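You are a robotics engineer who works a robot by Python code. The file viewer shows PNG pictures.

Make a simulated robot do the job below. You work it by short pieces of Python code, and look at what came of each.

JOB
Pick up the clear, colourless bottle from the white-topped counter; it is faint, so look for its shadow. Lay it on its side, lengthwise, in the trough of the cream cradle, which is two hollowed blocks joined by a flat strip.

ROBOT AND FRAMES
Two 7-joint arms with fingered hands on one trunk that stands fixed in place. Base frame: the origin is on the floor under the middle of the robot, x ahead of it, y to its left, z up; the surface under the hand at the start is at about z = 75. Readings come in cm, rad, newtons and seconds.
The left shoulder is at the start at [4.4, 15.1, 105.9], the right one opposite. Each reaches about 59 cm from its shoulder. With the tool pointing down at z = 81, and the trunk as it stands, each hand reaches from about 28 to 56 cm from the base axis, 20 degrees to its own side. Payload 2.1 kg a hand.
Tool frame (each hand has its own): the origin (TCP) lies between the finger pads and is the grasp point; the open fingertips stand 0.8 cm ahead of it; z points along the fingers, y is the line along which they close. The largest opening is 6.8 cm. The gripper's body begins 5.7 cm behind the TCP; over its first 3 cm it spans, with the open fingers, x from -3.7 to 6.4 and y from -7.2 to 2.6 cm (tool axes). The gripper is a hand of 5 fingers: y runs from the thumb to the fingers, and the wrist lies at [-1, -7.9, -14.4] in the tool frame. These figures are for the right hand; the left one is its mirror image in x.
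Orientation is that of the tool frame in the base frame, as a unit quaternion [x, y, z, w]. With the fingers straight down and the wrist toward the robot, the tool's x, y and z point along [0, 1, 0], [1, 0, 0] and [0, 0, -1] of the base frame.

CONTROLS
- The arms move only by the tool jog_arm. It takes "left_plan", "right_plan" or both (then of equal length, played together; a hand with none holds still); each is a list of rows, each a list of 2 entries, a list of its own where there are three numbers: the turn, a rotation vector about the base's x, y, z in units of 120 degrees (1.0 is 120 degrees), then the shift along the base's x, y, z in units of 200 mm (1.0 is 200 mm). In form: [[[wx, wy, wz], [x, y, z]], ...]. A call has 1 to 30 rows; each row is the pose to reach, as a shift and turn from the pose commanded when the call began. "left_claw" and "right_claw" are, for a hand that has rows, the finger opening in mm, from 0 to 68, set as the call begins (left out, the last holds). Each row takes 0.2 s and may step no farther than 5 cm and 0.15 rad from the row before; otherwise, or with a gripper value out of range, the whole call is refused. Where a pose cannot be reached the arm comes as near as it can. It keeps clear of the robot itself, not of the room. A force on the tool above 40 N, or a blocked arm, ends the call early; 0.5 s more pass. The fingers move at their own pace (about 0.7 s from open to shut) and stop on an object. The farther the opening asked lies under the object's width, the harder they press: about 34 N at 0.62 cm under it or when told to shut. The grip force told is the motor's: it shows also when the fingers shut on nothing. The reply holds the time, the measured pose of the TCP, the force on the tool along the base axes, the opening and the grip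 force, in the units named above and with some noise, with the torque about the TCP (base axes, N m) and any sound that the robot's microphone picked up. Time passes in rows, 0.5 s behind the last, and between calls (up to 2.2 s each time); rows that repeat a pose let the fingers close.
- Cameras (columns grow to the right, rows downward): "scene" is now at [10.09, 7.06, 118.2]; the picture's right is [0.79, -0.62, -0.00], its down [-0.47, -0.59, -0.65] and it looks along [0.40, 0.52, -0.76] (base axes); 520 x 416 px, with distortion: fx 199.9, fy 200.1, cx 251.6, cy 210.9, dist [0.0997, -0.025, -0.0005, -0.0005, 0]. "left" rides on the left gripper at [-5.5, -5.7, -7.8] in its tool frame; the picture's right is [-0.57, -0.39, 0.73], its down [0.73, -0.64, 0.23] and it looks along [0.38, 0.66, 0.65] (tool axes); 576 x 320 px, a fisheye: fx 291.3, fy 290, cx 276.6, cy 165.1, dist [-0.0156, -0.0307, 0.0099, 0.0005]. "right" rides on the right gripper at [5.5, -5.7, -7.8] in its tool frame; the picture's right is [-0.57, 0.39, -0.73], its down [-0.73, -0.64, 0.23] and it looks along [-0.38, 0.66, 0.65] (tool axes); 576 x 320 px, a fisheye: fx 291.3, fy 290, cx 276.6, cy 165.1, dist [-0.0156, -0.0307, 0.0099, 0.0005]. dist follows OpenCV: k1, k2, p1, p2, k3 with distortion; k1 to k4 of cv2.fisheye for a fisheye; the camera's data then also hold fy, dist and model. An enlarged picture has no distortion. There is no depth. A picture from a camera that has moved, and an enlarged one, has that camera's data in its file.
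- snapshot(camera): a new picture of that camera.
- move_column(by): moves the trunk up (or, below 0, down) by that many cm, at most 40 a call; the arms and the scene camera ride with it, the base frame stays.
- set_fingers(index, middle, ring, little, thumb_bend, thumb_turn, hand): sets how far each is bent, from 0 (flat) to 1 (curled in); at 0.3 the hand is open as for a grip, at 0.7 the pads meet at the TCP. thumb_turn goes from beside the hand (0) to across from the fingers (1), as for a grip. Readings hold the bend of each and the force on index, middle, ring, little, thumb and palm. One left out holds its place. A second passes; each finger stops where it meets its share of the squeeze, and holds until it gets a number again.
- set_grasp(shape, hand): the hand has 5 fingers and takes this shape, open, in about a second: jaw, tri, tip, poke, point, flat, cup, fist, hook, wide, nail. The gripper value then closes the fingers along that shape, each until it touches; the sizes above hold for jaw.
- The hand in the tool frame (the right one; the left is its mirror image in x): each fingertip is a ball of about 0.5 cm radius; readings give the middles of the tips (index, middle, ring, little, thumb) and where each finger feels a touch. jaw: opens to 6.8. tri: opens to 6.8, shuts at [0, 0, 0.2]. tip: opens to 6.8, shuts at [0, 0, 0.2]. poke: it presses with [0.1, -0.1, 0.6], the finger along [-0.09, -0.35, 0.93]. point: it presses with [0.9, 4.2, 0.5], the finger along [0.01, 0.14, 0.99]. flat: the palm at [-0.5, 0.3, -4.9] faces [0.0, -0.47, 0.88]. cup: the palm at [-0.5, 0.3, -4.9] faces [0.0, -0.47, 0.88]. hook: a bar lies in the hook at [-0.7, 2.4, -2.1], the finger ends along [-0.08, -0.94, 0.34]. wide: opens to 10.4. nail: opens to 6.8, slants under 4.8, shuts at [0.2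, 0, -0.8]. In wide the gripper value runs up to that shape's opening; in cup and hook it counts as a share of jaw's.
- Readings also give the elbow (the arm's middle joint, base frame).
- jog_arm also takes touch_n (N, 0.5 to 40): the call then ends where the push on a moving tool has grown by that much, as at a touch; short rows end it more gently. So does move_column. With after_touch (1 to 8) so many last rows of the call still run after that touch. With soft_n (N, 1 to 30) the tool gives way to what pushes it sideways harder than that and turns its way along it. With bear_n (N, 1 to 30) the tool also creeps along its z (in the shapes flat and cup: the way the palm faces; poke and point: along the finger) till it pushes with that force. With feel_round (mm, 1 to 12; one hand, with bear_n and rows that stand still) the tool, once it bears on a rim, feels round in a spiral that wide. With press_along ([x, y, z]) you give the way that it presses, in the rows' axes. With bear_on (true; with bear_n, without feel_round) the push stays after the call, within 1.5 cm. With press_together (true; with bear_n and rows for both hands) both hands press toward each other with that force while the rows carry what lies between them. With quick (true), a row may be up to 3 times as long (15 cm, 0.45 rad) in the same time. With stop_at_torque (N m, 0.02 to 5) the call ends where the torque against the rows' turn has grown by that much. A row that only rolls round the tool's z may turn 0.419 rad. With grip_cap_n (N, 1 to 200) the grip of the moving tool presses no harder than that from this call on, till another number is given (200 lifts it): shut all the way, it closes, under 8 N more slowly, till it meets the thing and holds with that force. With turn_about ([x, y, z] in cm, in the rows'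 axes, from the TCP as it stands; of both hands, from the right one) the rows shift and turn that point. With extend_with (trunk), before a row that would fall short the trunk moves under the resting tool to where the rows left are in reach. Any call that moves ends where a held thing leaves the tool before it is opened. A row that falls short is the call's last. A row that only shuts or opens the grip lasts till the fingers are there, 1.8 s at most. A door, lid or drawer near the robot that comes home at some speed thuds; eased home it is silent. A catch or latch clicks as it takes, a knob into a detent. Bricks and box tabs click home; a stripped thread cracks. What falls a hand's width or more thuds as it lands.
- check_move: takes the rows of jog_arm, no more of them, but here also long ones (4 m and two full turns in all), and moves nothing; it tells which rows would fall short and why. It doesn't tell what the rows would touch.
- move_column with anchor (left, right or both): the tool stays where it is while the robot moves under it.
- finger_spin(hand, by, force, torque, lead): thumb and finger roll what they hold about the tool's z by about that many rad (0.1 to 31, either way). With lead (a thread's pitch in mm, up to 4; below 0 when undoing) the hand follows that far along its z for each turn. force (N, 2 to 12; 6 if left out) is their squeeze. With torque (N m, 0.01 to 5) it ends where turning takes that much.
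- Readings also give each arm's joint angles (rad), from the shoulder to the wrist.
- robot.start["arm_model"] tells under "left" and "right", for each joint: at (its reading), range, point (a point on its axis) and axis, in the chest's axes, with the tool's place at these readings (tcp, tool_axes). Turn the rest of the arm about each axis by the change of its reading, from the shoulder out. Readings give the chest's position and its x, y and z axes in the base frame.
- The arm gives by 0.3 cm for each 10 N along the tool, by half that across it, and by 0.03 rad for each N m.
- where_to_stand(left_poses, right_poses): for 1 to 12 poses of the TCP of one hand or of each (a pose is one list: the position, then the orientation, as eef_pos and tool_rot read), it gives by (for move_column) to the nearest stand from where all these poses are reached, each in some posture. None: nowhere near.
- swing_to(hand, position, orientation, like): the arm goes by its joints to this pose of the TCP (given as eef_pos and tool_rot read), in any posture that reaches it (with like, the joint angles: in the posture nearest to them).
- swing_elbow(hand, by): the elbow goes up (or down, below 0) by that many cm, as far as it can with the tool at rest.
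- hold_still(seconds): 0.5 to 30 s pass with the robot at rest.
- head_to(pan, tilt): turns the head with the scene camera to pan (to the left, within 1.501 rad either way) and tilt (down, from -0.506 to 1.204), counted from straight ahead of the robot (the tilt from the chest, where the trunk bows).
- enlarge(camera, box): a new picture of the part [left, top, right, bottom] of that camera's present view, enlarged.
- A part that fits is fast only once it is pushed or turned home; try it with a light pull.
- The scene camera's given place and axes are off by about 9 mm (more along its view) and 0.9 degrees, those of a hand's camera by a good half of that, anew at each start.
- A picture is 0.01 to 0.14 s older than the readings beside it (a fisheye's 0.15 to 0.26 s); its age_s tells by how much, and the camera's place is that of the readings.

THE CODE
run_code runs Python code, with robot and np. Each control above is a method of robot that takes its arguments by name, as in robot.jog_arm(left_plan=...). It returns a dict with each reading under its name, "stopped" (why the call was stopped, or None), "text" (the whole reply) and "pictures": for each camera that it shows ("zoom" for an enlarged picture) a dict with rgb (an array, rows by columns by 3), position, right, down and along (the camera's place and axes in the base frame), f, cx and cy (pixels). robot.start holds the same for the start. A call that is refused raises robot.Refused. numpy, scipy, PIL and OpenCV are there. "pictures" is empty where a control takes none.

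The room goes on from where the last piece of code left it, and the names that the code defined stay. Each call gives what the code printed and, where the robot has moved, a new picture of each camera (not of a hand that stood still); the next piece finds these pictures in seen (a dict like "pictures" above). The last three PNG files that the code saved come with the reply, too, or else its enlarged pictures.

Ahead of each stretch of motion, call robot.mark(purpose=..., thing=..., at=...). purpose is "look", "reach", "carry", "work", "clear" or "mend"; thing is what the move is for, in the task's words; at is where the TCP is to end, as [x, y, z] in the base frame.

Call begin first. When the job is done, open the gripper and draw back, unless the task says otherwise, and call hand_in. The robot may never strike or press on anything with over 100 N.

Request:
begin()

```text
The code runs in /workdir/runs/start0.
t: 0.0
left_eef_pos: [24.32, 34.46, 101.4]
left_tool_rot: [0.708, 0.706, -0.001, -0.001]
left_force: [0.7, -0.4, -1.2]
left_moment: [0.0, -0.01, -0.02]
left_grip_width: 6.78
left_gripper_force: 0.0
left_shape: jaw
left_bend: [0.3, 0.3, 0.3, 0.3, 0.3, 0.97]
left_finger forces: [0.1, 0.1, 0.0, 0.0, 0.0, 0.2]
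left_fingertips: [[-0.42, 3.82, 0.17], [0.7, 3.88, 0.34], [1.83, 3.89, -0.03], [2.84, 3.71, -1.22], [-0.06, -3.89, 0.14]]
left_joint angles: [-0.649, 1.23, 1.494, 2.1, 1.562, -1.667, 0.188]
left_elbow: [1.26, 36.44, 101.84]
right_eef_pos: [38.58, 3.23, 106.76]
right_tool_rot: [0.707, 0.707, -0.001, 0.001]
right_force: [0.6, 0.4, -0.3]
right_moment: [0.0, 0.02, 0.0]
right_grip_width: 6.77
right_gripper_force: 0.0
right_shape: jaw
right_bend: [0.3, 0.3, 0.3, 0.3, 0.3, 0.97]
right_finger forces: [0.0, 0.1, 0.0, 0.0, 0.0, 0.0]
right_fingertips: [[0.38, 3.82, 0.2], [-0.72, 3.94, 0.32], [-1.81, 3.83, 0.05], [-2.8, 3.71, -1.19], [0.01, -3.95, 0.21]]
right_joint angles: [1.948, 0.136, -1.206, 1.471, -1.988, 1.819, -1.929]
right_elbow: [25.23, -15.75, 112.6]
trunk travel left (down, up): [-30.0, 60.4]
chest position: [2.84, 0.25, 106.08]
chest axes: [[0.9938, -0.0004, -0.1111], [0.0002, 1.0, -0.0022], [0.1111, 0.0021, 0.9938]]
head pan, tilt: [0.906, 0.853]
at 0 s; pictures: scene, right, left
```

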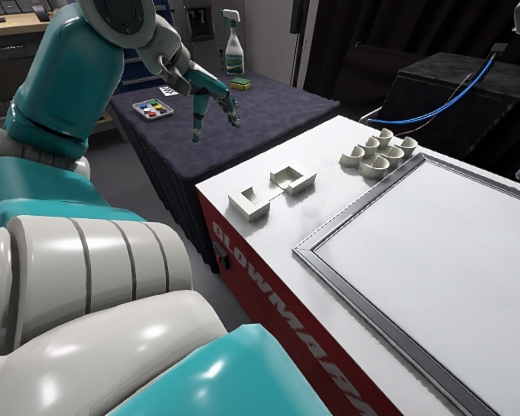

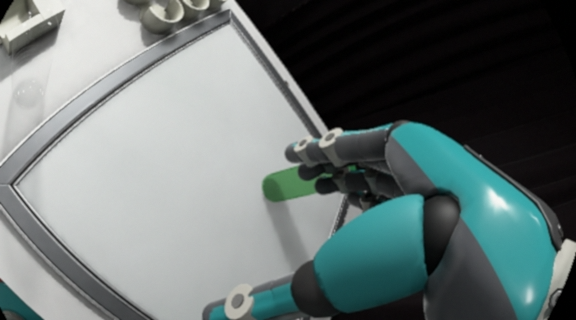

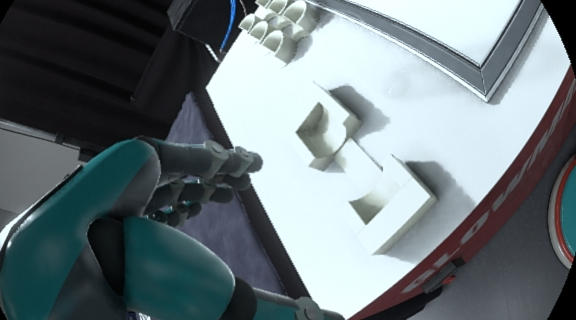

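```python
import numpy as np, cv2
from PIL import Image
print(robot.start.keys())
for k,v in robot.start['pictures'].items():
    print(k,{a:b for a,b in v.items() if a!='rgb'})
print(robot.start['arm_model'])
r=robot.enlarge(camera='scene',box=[215,140,365,260])
Z1=r['pictures']['zoom']
print({a:b for a,b in Z1.items() if a!='rgb'},Z1['rgb'].shape)
r=robot.enlarge(camera='left',box=[280,10,520,200])
Z2=r['pictures']['zoom']
r=robot.enlarge(camera='right',box=[0,20,130,200])
Z3=r['pictures']['zoom']
```

```text
dict_keys(['stopped', 'text', 't', 'left_eef_pos', 'left_tool_rot', 'left_force', 'left_moment', 'left_grip_width', 'left_gripper_force', 'left_shape', 'left_bend', 'left_finger forces', 'left_fingertips', 'left_joint angles', 'left_elbow', 'right_eef_pos', 'right_tool_rot', 'right_force', 'right_moment', 'right_grip_width', 'right_gripper_force', 'right_shape', 'right_bend', 'right_finger forces', 'right_fingertips', 'right_joint angles', 'right_elbow', 'trunk travel left (down, up)', 'chest position', 'chest axes', 'head pan, tilt', 'pictures', 'arm_model'])
scene {'position': array([ 10.09,   7.06, 118.2 ]), 'right': array([ 0.7867, -0.6173, -0.0015]), 'down': array([-0.4676, -0.5942, -0.6544]), 'along': array([ 0.4031,  0.5155, -0.7561]), 'f': 199.9, 'cx': 251.6, 'cy': 210.9, 'fy': 200.1, 'dist': array([ 0.0997, -0.025 , -0.0005, -0.0005,  0.    ]), 'model': 'radial', 'age_s': 0.018}
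right {'position': array([ 32.84,   8.64, 114.59]), 'right': array([ 0.3885, -0.5661,  0.727 ]), 'down': array([-0.6416, -0.7325, -0.2276]), 'along': array([ 0.6614, -0.3781, -0.6478]), 'f': 291.3, 'cx': 276.6, 'cy': 165.1, 'fy': 290.0, 'dist': array([-0.0156, -0.0307,  0.0099,  0.0005]), 'model': 'fisheye', 'age_s': 0.179}
left {'position': array([ 18.66,  29.01, 109.27]), 'right': array([-0.3881, -0.5656, -0.7276]), 'down': array([-0.6383,  0.7344, -0.2304]), 'along': array([ 0.6647,  0.375 , -0.6462]), 'f': 291.3, 'cx': 276.6, 'cy': 165.1, 'fy': 290.0, 'dist': array([-0.0156, -0.0307,  0.0099,  0.0005]), 'model': 'fisheye', 'age_s': 0.177}
{'left': {'at': [-0.64891, 1.23028, 1.49418, 2.10033, 1.56277, -1.66766, 0.18867], 'range': [[-1.15192, 2.96706], [-0.40143, 2.56563], [-2.56563, 2.56563], [0.03491, 2.51327], [-2.86234, 2.86234], [-2.00713, 2.00713], [-3.00197, 3.00197]], 'point': [[1.61, 8.94, 0.01], [1.61, 14.85, 0.03], [0.29, 21.03, -1.71], [-1.19, 36.29, -3.97], [3.31, 37.55, 1.15], [12.11, 34.95, 11.33], [15.9, 34.96, 7.34]], 'axis': [[0.0002, -1.0, -0.0022], [0.7989, 0.0015, -0.6014], [0.2011, -0.9431, 0.2648], [0.7532, -0.024, -0.6573], [-0.6421, 0.1901, -0.7427], [-0.1367, -0.9816, -0.1331], [-0.6887, -0.0024, 0.725]], 'slides': [False, False, False, False, False, False, False], 'tcp': [21.62, 34.0, -2.07], 'tool_axes': [[0.0008, 1.0, 0.004], [0.9935, -0.0012, 0.1137], [0.1137, 0.0039, -0.9935]]}, 'right': {'at': [1.94709, 0.13648, -1.20602, 1.47114, -1.98793, 1.81916, -1.92876], 'range': [[-1.15192, 2.96706], [-0.40143, 2.56563], [-2.56563, 2.56563], [0.03491, 2.51327], [-2.86234, 2.86234], [-2.00713, 2.00713], [-3.00197, 3.00197]], 'point': [[1.62, -9.4, -0.03], [1.62, -15.32, -0.04], [7.65, -16.21, 2.37], [21.68, -15.96, 8.94], [24.5, -10.69, 12.45], [25.56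, 1.74, 18.14], [29.34, 1.75, 14.15]], 'axis': [[0.0002, -1.0, -0.0022], [0.3708, 0.0021, -0.9287], [0.9201, -0.1367, 0.3671], [-0.3915, -0.3554, 0.8488], [0.0772, 0.9065, 0.4152], [-0.6797, 0.3525, -0.6433], [0.6881, 0.0025, -0.7256]], 'slides': [False, False, False, False, False, False, False], 'tcp': [35.05, 2.78, 4.75], 'tool_axes': [[0.0, 1.0, 0.0035], [0.9936, -0.0004, 0.1128], [0.1128, 0.0034, -0.9936]]}}
{'position': array([ 10.09,   7.06, 118.2 ]), 'right': array([ 0.7867, -0.6173, -0.0015]), 'down': array([-0.4676, -0.5942, -0.6544]), 'along': array([ 0.4031,  0.5155, -0.7561]), 'f': 704.7, 'cx': 129.7, 'cy': 245.8, 'age_s': 0.018} (417, 520, 3)
at 0 s; pictures: 002_zoom.png, 003_zoom.png, 004_zoom.png
```

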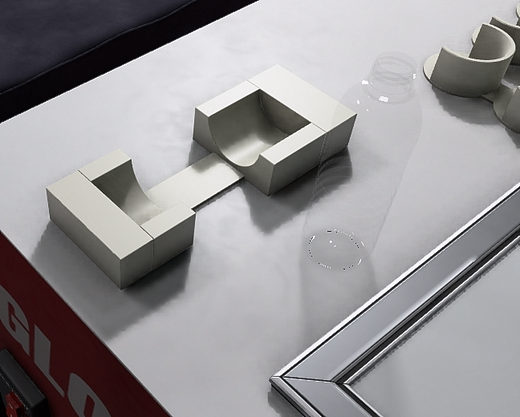

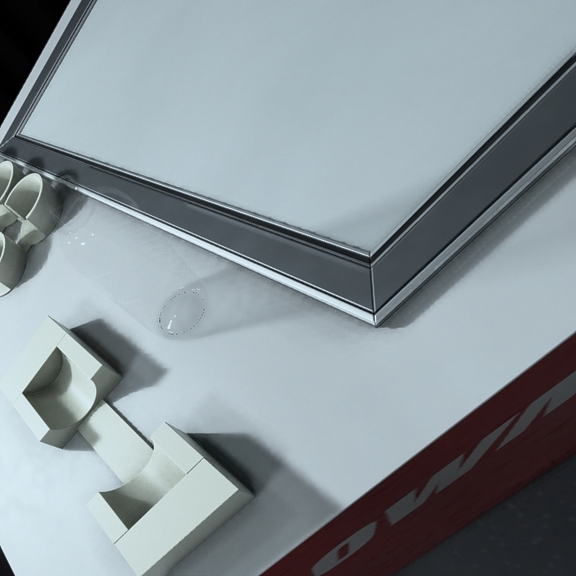

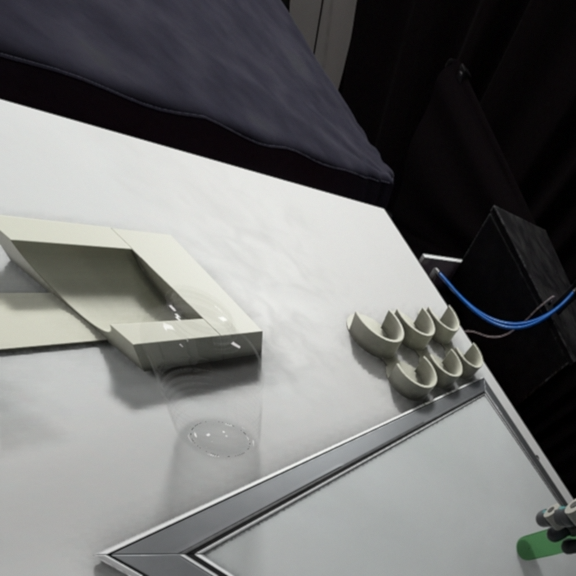

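```python
def Z(cam,box,name=None):
    z=robot.enlarge(camera=cam,box=box)['pictures']['zoom']
    print(cam,box,{a:b for a,b in z.items() if a!='rgb'},z['rgb'].shape)
    return z
def show(z,name,lo=None,hi=None,scale=2,grid=False):
    im=z['rgb'].astype(np.float32)
    if lo is not None: im=np.clip((im-lo)/(hi-lo)*255,0,255)
    im=cv2.resize(im.astype(np.uint8),None,fx=scale,fy=scale,interpolation=cv2.INTER_CUBIC)
    Image.fromarray(im).save(name)
print({a:b for a,b in Z2.items() if a!='rgb'}); print({a:b for a,b in Z3.items() if a!='rgb'})
S_b=Z('scene',[275,148,360,228])
L_b=Z('left',[350,10,450,110])
R_b=Z('right',[0,40,75,130])
show(S_b,'a.png',120,240);show(L_b,'b.png',60,230);show(R_b,'c.png',80,230)
```

```text
{'position': array([ 18.66,  29.01, 109.27]), 'right': array([-0.3881, -0.5656, -0.7276]), 'down': array([-0.6383,  0.7344, -0.2304]), 'along': array([ 0.6647,  0.375 , -0.6462]), 'f': 412.0, 'cx': -5.0, 'cy': 439.2, 'age_s': 0.177}
{'position': array([ 32.84,   8.64, 114.59]), 'right': array([ 0.3885, -0.5661,  0.727 ]), 'down': array([-0.6416, -0.7325, -0.2276]), 'along': array([ 0.6614, -0.3781, -0.6478]), 'f': 246.5, 'cx': 528.4, 'cy': 528.4, 'age_s': 0.179}
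scene [275, 148, 360, 228] {'position': array([ 10.09,   7.06, 118.2 ]), 'right': array([ 0.7867, -0.6173, -0.0015]), 'down': array([-0.4676, -0.5942, -0.6544]), 'along': array([ 0.4031,  0.5155, -0.7561]), 'f': 1053.1, 'cx': -79.5, 'cy': 327.4, 'age_s': 0.018} (417, 520, 3)
left [350, 10, 450, 110] {'position': array([ 18.66,  29.01, 109.27]), 'right': array([-0.3881, -0.5656, -0.7276]), 'down': array([-0.6383,  0.7344, -0.2304]), 'along': array([ 0.6647,  0.375 , -0.6462]), 'f': 1082.8, 'cx': -282.9, 'cy': 780.3, 'age_s': 0.177} (576, 576, 3)
right [0, 40, 75, 130] {'position': array([ 32.84,   8.64, 114.59]), 'right': array([ 0.3885, -0.5661,  0.727 ]), 'down': array([-0.6416, -0.7325, -0.2276]), 'along': array([ 0.6614, -0.3781, -0.6478]), 'f': 640.1, 'cx': 1121.0, 'cy': 590.1, 'age_s': 0.179} (576, 576, 3)
at 0 s; pictures: a.png, b.png, c.png
```

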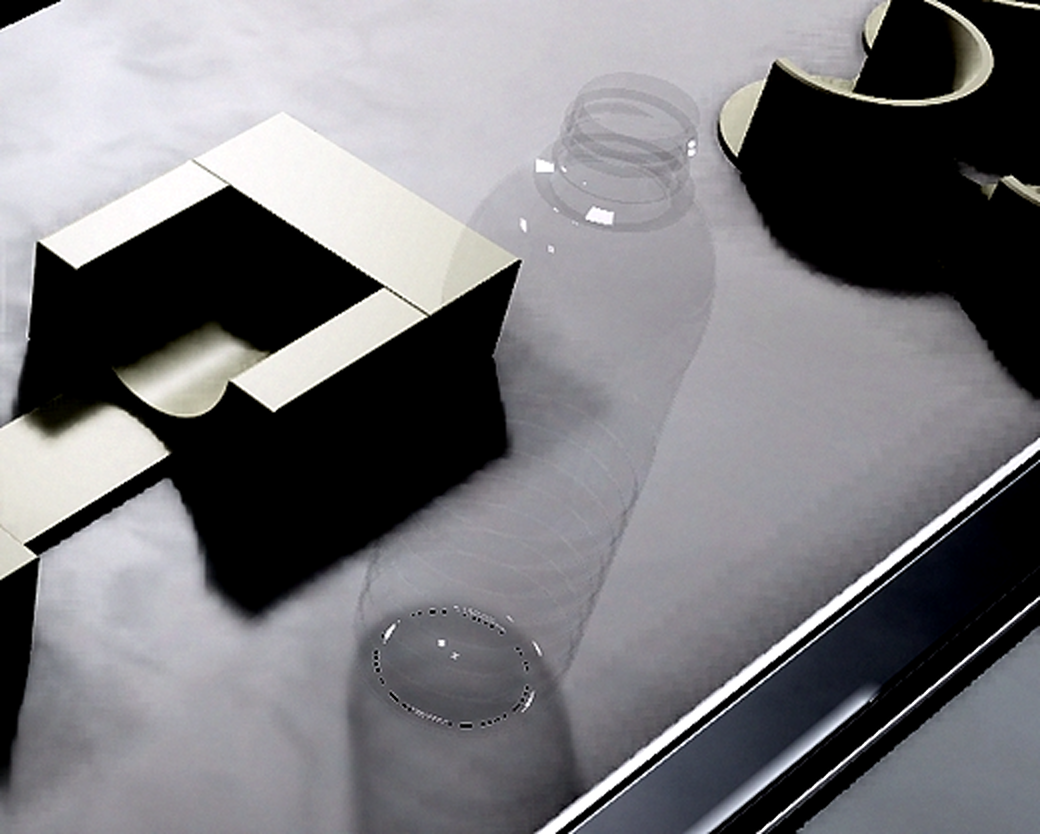

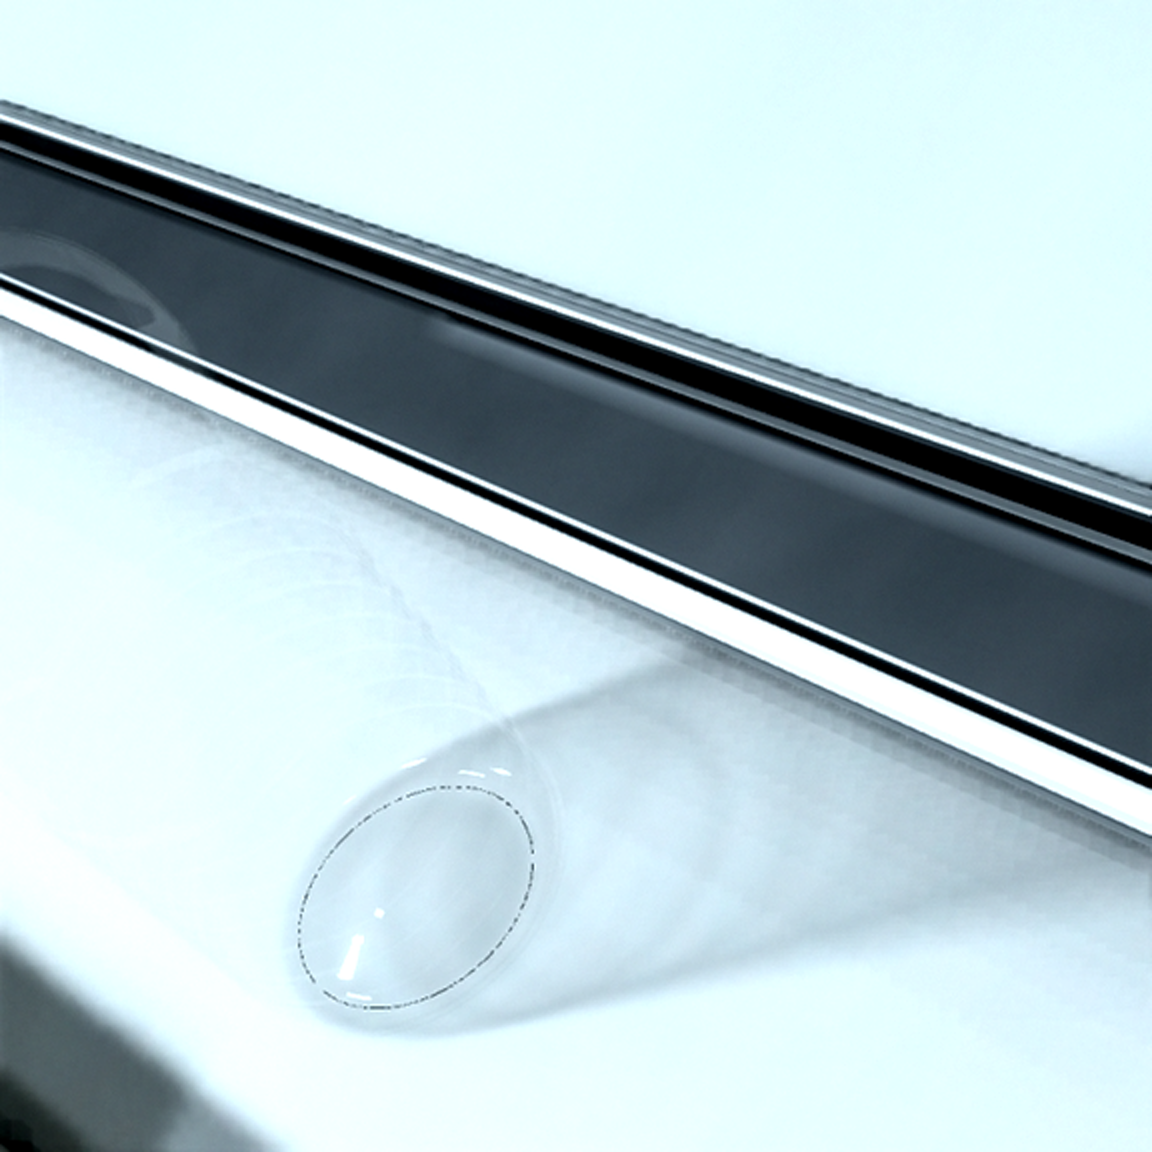

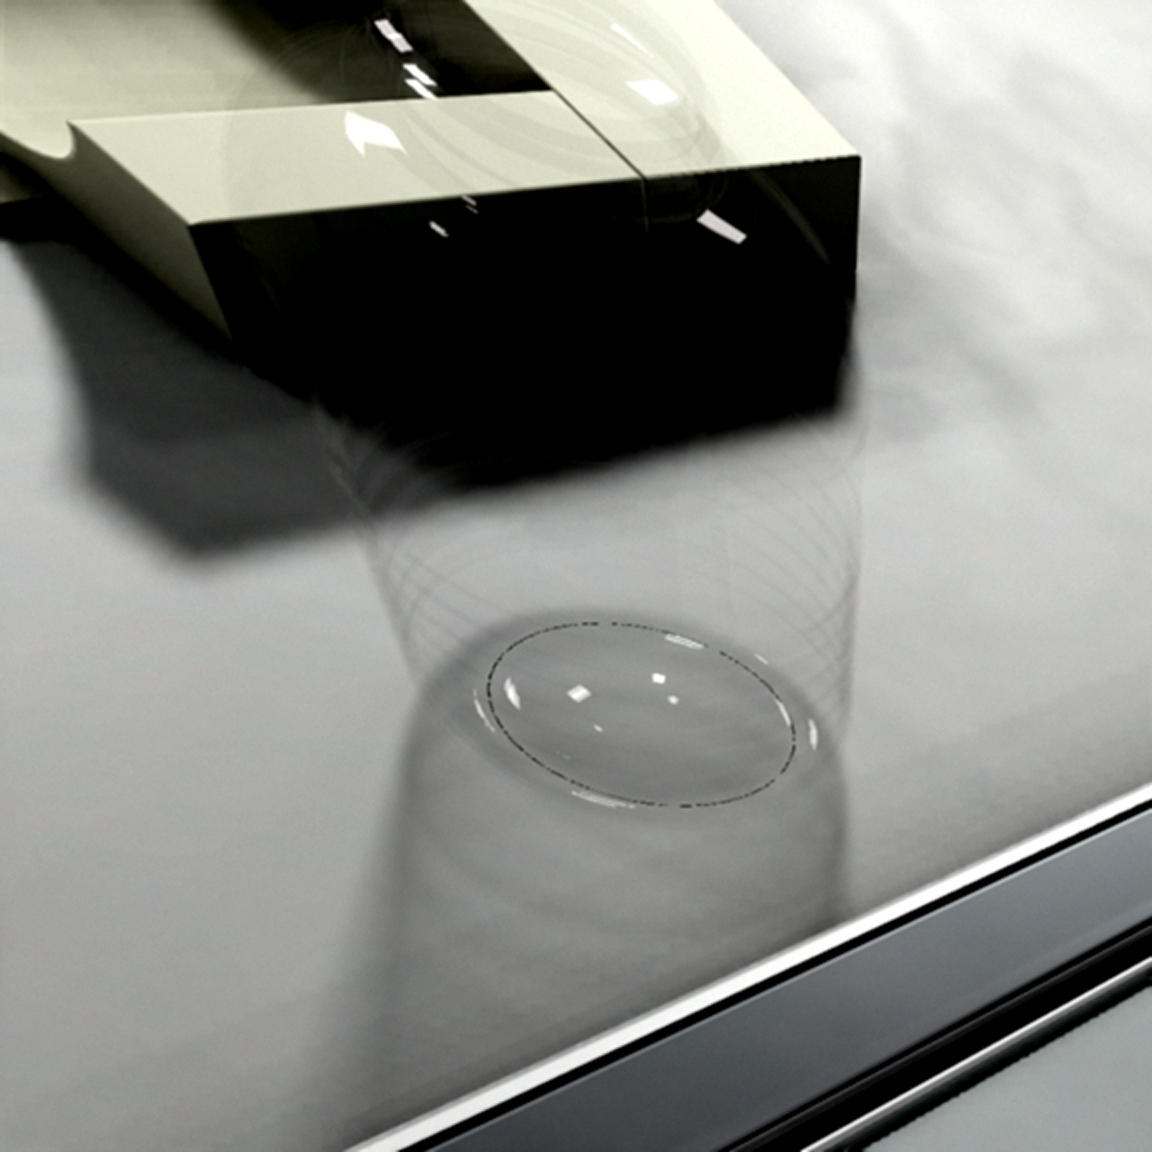

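```python
S_c=Z('scene',[222,155,322,230])
L_c=Z('left',[285,70,450,265])
show(S_c,'a.png');show(L_c,'b.png')
R_c=Z('right',[0,0,90,80])
show(R_c,'c.png')
```

```text
scene [222, 155, 322, 230] {'position': array([ 10.09,   7.06, 118.2 ]), 'right': array([ 0.7867, -0.6173, -0.0015]), 'down': array([-0.4676, -0.5942, -0.6544]), 'along': array([ 0.4031,  0.5155, -0.7561]), 'f': 1049.0, 'cx': 154.8, 'cy': 303.9, 'age_s': 0.018} (417, 520, 3)
left [285, 70, 450, 265] {'position': array([ 18.66,  29.01, 109.27]), 'right': array([-0.3881, -0.5656, -0.7276]), 'down': array([-0.6383,  0.7344, -0.2304]), 'along': array([ 0.6647,  0.375 , -0.6462]), 'f': 704.9, 'cx': 22.2, 'cy': 280.0, 'age_s': 0.177} (576, 576, 3)
right [0, 0, 90, 80] {'position': array([ 32.84,   8.64, 114.59]), 'right': array([ 0.3885, -0.5661,  0.727 ]), 'down': array([-0.6416, -0.7325, -0.2276]), 'along': array([ 0.6614, -0.3781, -0.6478]), 'f': 323.1, 'cx': 692.7, 'cy': 692.7, 'age_s': 0.179} (576, 576, 3)
at 0 s; pictures: a.png, b.png, c.png
```

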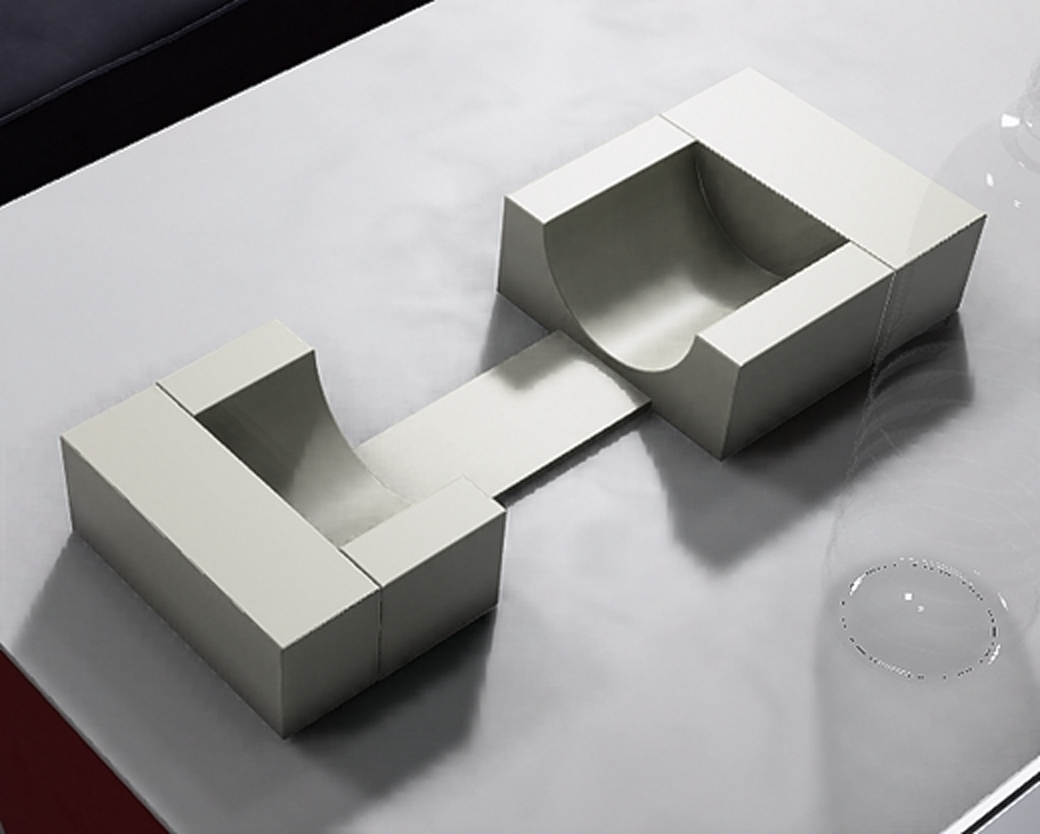

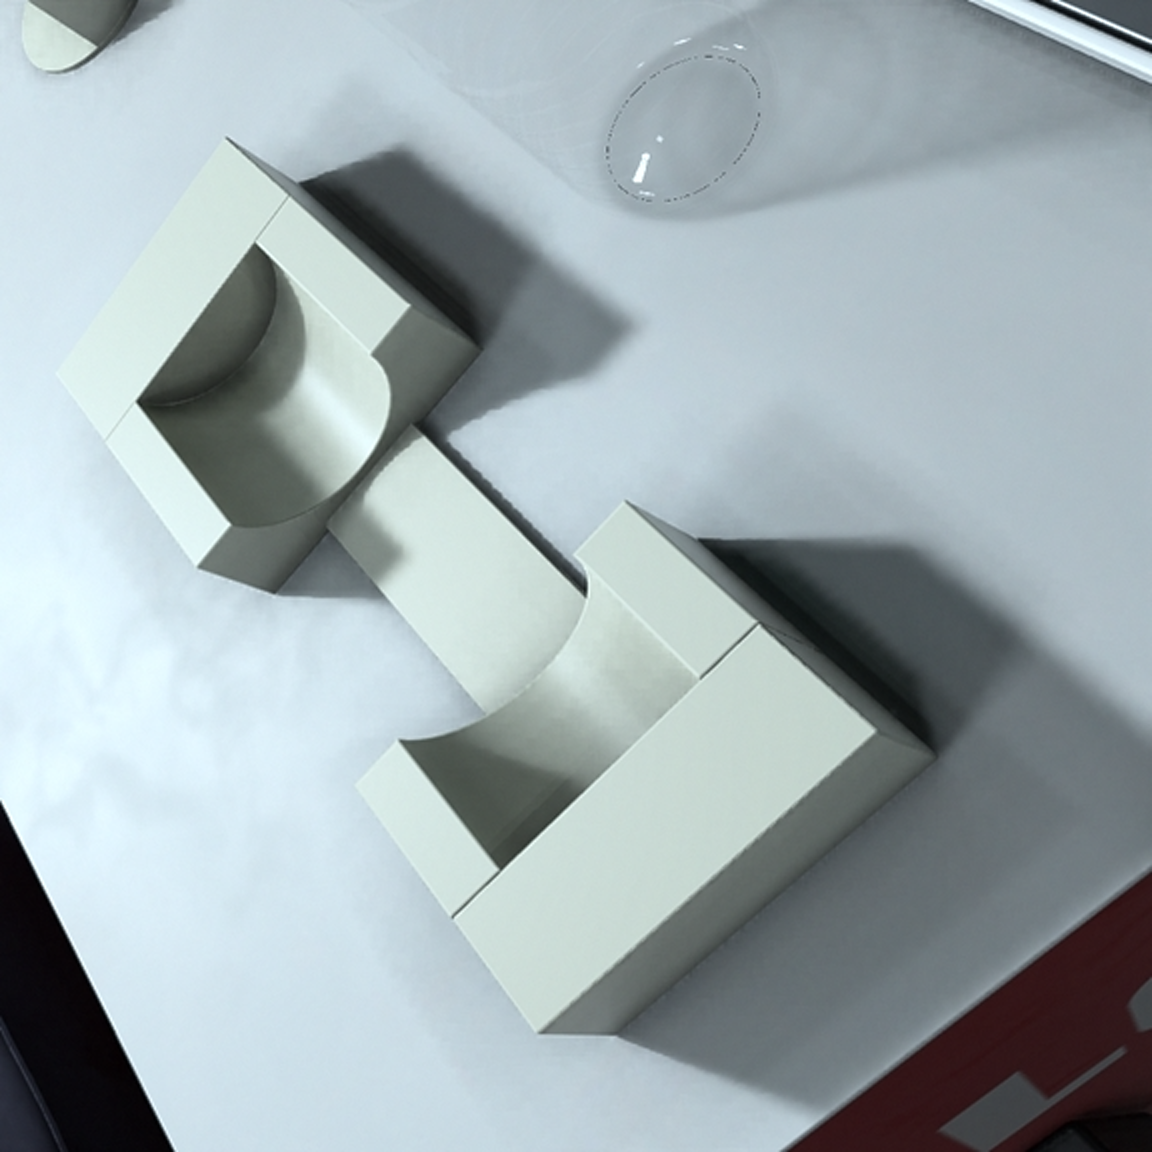

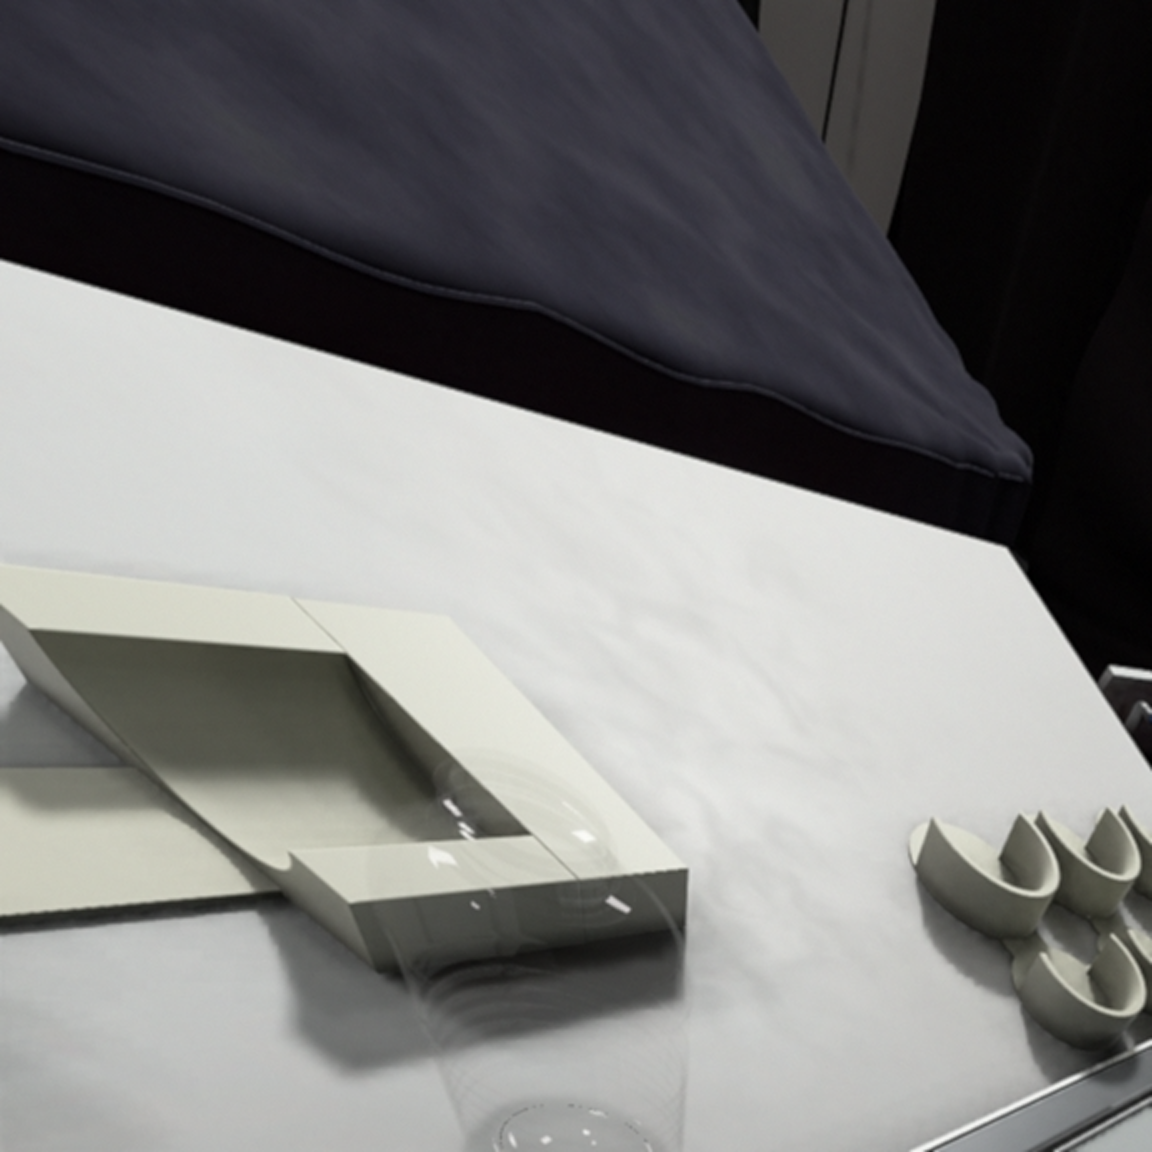

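```python
from scipy.spatial.transform import Rotation as Rot
from scipy.optimize import least_squares
def ray(z,U,V,s=2):
    u=(U+.5)/s-.5; v=(V+.5)/s-.5
    d=z['right']*(u-z['cx'])/z['f']+z['down']*(v-z['cy'])/z['f']+z['along']
    return np.array(z['position'],float),d/np.linalg.norm(d)
def tri(rs):
    A=np.zeros((3,3));b=np.zeros(3)
    for o,d in rs:
        M=np.eye(3)-np.outer(d,d);A+=M;b+=M@o
    p=np.linalg.solve(A,b)
    return p,[round(float(np.linalg.norm(np.cross(p-o,d))),2) for o,d in rs]
obsS=dict(A1=(750,68),A2=(987,215),A3=(740,365),A4=(505,196),A5=(544,223),A6=(697,334),A7=(696,141),A8=(850,241),A3b=(722,460),A4b=(498,290),A2b=(958,308),B1=(62,437),B2=(283,648),B3=(505,510),B4=(277,319),B5=(314,350),B6=(463,476),B7=(194,415),B8=(341,549),B2b=(285,738),B1b=(73,530),ring=(920,619))
obsL=dict(A1=(57,373),A2=(227,137),A3=(410,305),A4=(197,567),A5=(231,524),A6=(372,355),A7=(136,402),A8=(256,243),A3b=(481,348),A4b=(275,593),B1=(539,1032),B2=(876,731),B3=(627,500),B4=(356,785),B5=(400,740),B6=(575,555),B7=(500,870),B8=(699,678),B2b=(935,755),B1b=(615,1035),ring=(683,128))
obsR=dict(A1=(449,617),A2=(688,869),A3=(351,903),A5=(30,630),A6=(290,851),A7=(346,654),A8=(531,835),A3b=(376,970),A2b=(686,930))
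rays={k:{} for k in obsS}
for k in obsS:
    rays[k]['S']=ray(S_c,*obsS[k])
    if k in obsL: rays[k]['L']=ray(L_c,*obsL[k])
    if k in obsR: rays[k]['R']=ray(R_c,*obsR[k])
rays['ring']['R']=ray(R_b,641,714)
np.set_printoptions(precision=2,suppress=True)
for k in rays: print(k,*tri(list(rays[k].values())))
```

```text
A1 [54.5  41.83 79.49] [0.66, 0.25, 0.74]
A2 [54.43 32.38 79.65] [0.7, 0.25, 0.76]
A3 [44.21 32.31 79.74] [0.7, 0.32, 0.73]
A4 [44.19 41.9  79.97] [0.38, 0.38]
A5 [44.13 40.03 79.72] [0.67, 0.33, 0.72]
A6 [44.18 33.94 79.71] [0.7, 0.33, 0.7]
A7 [50.42 40.15 79.59] [0.66, 0.27, 0.74]
A8 [50.41 34.03 79.7 ] [0.69, 0.28, 0.74]
A3b [44.1  32.24 76.36] [0.66, 0.35, 0.7]
A4b [44.03 41.75 76.62] [0.41, 0.41]
A2b [52.82 30.97 78.15] [0.73, 0.73]
B1 [28.34 41.3  80.53] [0.43, 0.43]
B2 [28.5  32.3  80.41] [0.45, 0.45]
B3 [35.55 32.35 80.37] [0.43, 0.43]
B4 [35.58 41.64 80.2 ] [0.42, 0.42]
B5 [35.56 40.01 80.24] [0.43, 0.43]
B6 [35.64 34.01 80.19] [0.42, 0.42]
B7 [31.47 39.88 80.44] [0.44, 0.44]
B8 [31.59 33.94 80.3 ] [0.44, 0.44]
B2b [28.5  32.27 77.01] [0.44, 0.44]
B1b [28.34 41.35 77.03] [0.42, 0.42]
ring [43.77 24.82 76.51] [0.73, 0.41, 0.75]
at 0 s; pictures: none, as the robot has not moved
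```

```python
S_h=Z('scene',[175,85,255,150])
L_h=Z('left',[170,120,340,320])
R_h=Z('right',[180,110,380,320])
def quatR(q): return Rot.from_quat(q).as_matrix()
def proj(z,p):
    d=np.array(p)-z['position']
    w=d@z['along']
    return np.array([z['cx']+z['f']*(d@z['right'])/w, z['cy']+z['f']*(d@z['down'])/w])
def tips(r,h):
    return np.array(r[h+'_eef_pos'])+np.array(r[h+'_fingertips'])@quatR(r[h+'_tool_rot']).T
def showpts(z,name,pts,scale=2,lo=None,hi=None,rad=4):
    im=z['rgb'].astype(np.float32)
    if lo is not None: im=np.clip((im-lo)/(hi-lo)*255,0,255)
    im=cv2.resize(im.astype(np.uint8),None,fx=scale,fy=scale,interpolation=cv2.INTER_CUBIC)
    for p in pts:
        u=(proj(z,p)+.5)*scale-.5
        cv2.circle(im,(int(round(u[0])),int(round(u[1]))),rad,(255,0,0),1)
    Image.fromarray(im).save(name)
st=robot.start
showpts(S_h,'a.png',tips(st,'left'));showpts(L_h,'b.png',tips(st,'left'));showpts(R_h,'c.png',tips(st,'right'))
for z,h in((S_h,'left'),(L_h,'left'),(R_h,'right')):
    print([((proj(z,p)+.5)*2-.5).round() for p in tips(st,h)])
```

```text
scene [175, 85, 255, 150] {'position': array([ 10.09,   7.06, 118.2 ]), 'right': array([ 0.79, -0.62, -0.  ]), 'down': array([-0.47, -0.59, -0.65]), 'along': array([ 0.4 ,  0.52, -0.76]), 'f': 1327.7, 'cx': 497.6, 'cy': 809.8, 'age_s': 0.018} (417, 520, 3)
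left [170, 120, 340, 320] {'position': array([ 18.66,  29.01, 109.27]), 'right': array([-0.39, -0.57, -0.73]), 'down': array([-0.64,  0.73, -0.23]), 'along': array([ 0.66,  0.38, -0.65]), 'f': 721.2, 'cx': 355.0, 'cy': 118.8, 'age_s': 0.177} (576, 576, 3)
right [180, 110, 380, 320] {'position': array([ 32.84,   8.64, 114.59]), 'right': array([ 0.39, -0.57,  0.73]), 'down': array([-0.64, -0.73, -0.23]), 'along': array([ 0.66, -0.38, -0.65]), 'f': 691.2, 'cx': 277.3, 'cy': 139.4, 'age_s': 0.179} (576, 576, 3)
[array([806., 578.]), array([761., 555.]), array([711., 495.]), array([649., 381.]), array([250., 765.])]
[array([639., 183.]), array([587., 270.]), array([496., 345.]), array([343., 410.]), array([1069., 1045.])]
[array([630., 215.]), array([684., 293.]), array([758., 371.]), array([909., 427.]), array([ 212., 1039.])]
at 0 s; pictures: a.png, b.png, c.png
```

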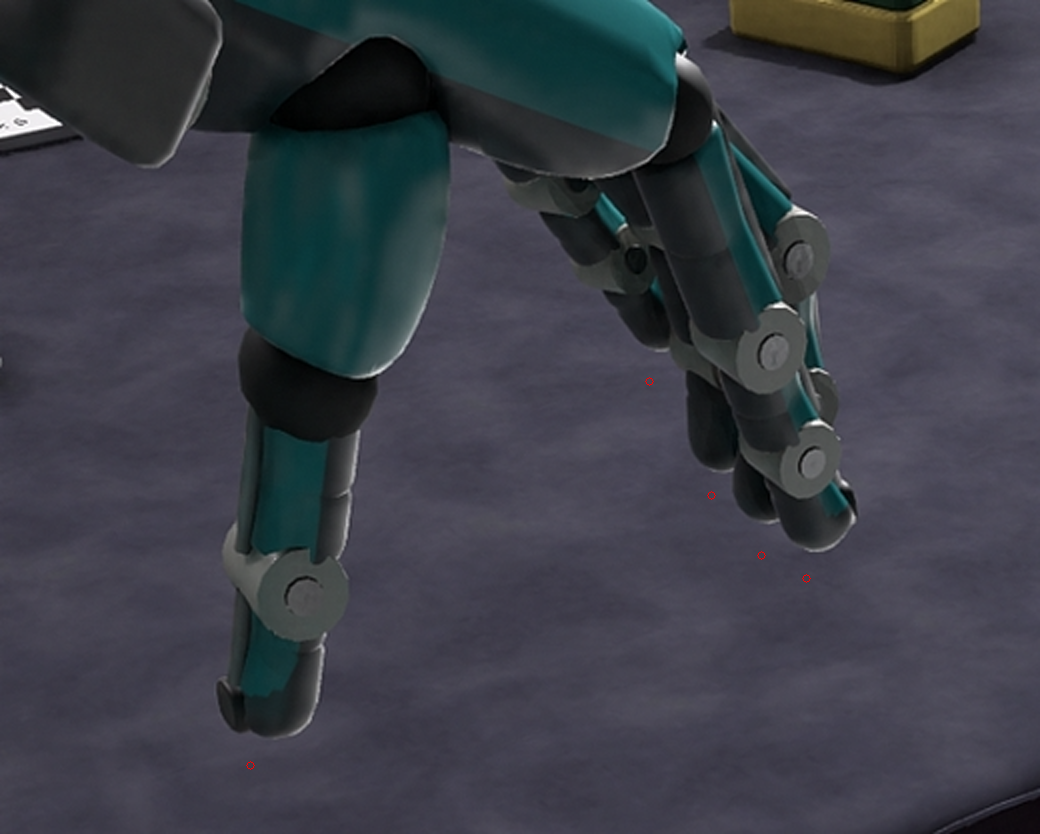

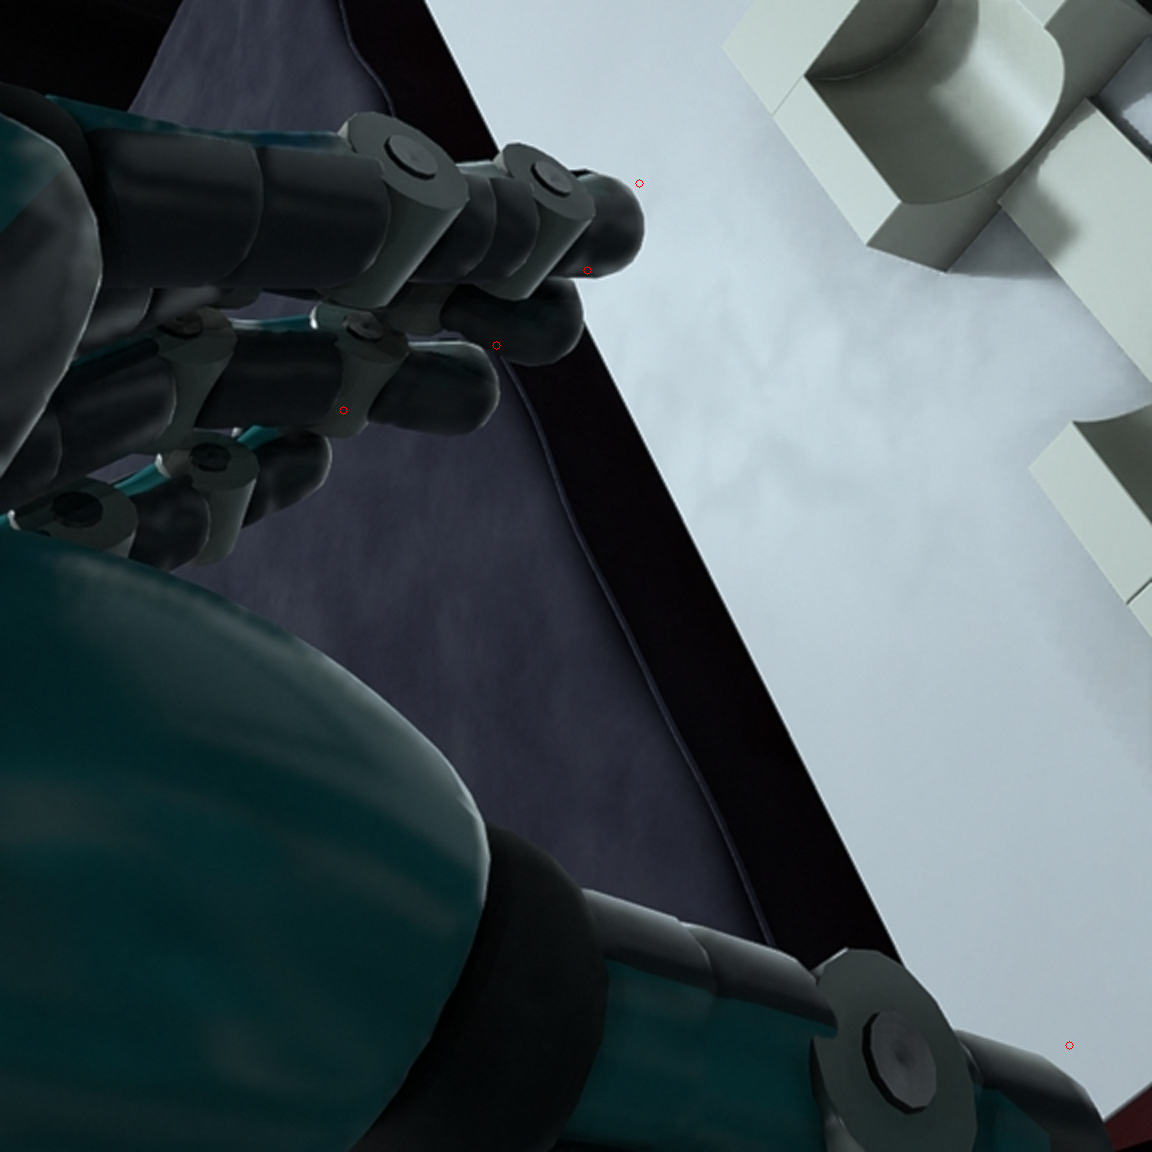

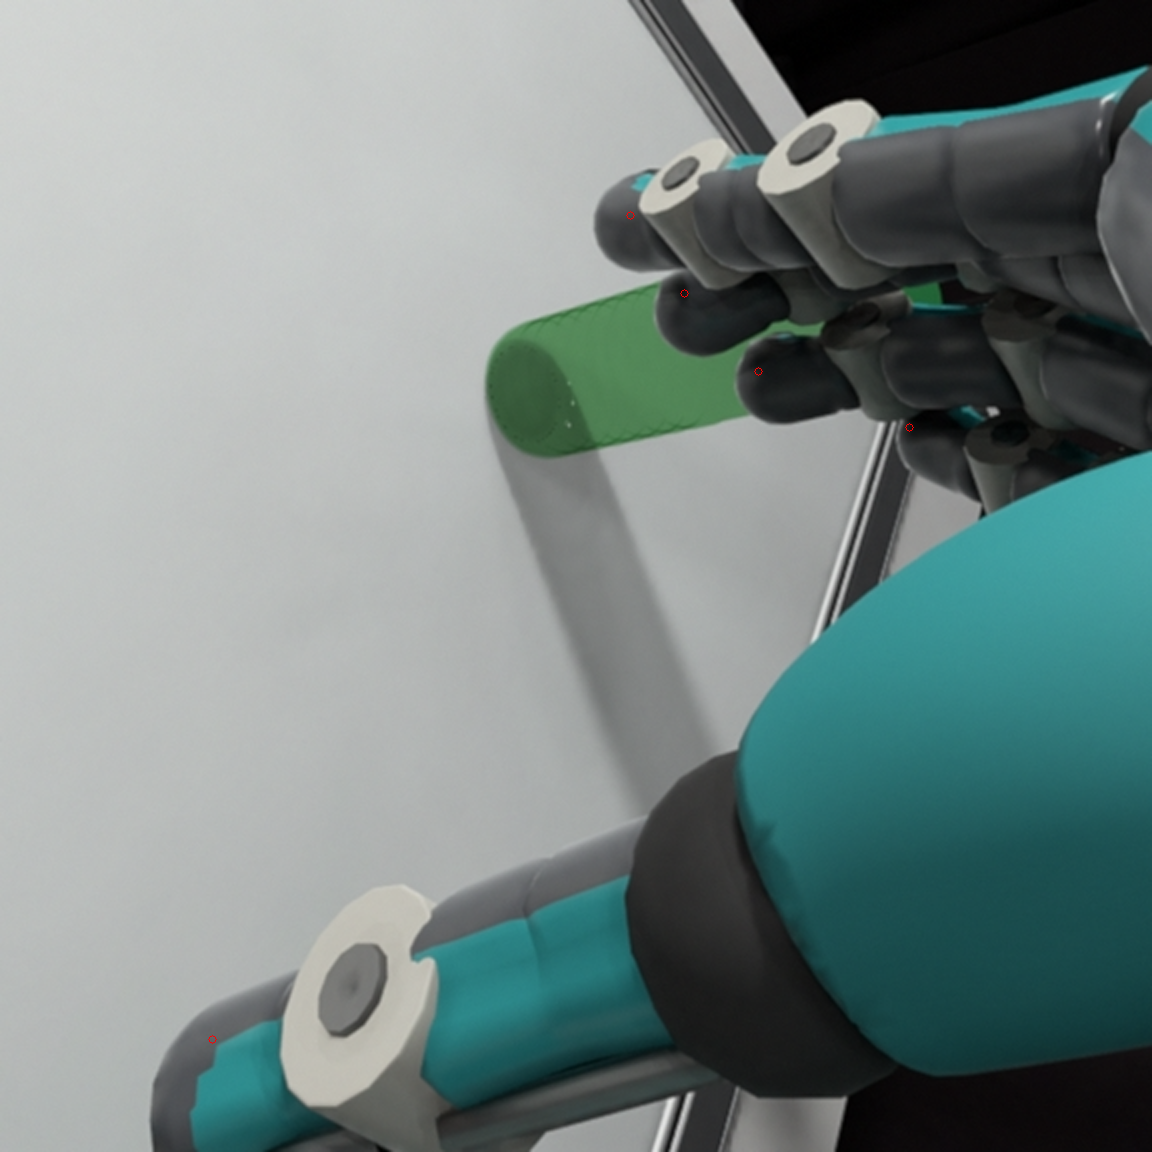

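```python
S_f=Z('scene',[320,100,450,200])
L_f=Z('left',[190,0,330,110])
R_f=Z('right',[100,0,260,80])
show(S_f,'a.png');show(L_f,'b.png');show(R_f,'c.png')
```

```text
scene [320, 100, 450, 200] {'position': array([ 10.09,   7.06, 118.2 ]), 'right': array([ 0.79, -0.62, -0.  ]), 'down': array([-0.47, -0.59, -0.65]), 'along': array([ 0.4 ,  0.52, -0.76]), 'f': 861.8, 'cx': -283.5, 'cy': 460.7, 'age_s': 0.018} (417, 520, 3)
left [190, 0, 330, 110] {'position': array([ 18.66,  29.01, 109.27]), 'right': array([-0.39, -0.57, -0.73]), 'down': array([-0.64,  0.73, -0.23]), 'along': array([ 0.66,  0.38, -0.65]), 'f': 1023.2, 'cx': 359.7, 'cy': 730.9, 'age_s': 0.177} (576, 576, 3)
right [100, 0, 260, 80] {'position': array([ 32.84,   8.64, 114.59]), 'right': array([ 0.39, -0.57,  0.73]), 'down': array([-0.64, -0.73, -0.23]), 'along': array([ 0.66, -0.38, -0.65]), 'f': 744.0, 'cx': 619.5, 'cy': 691.5, 'age_s': 0.179} (576, 576, 3)
at 0 s; pictures: a.png, b.png, c.png
```

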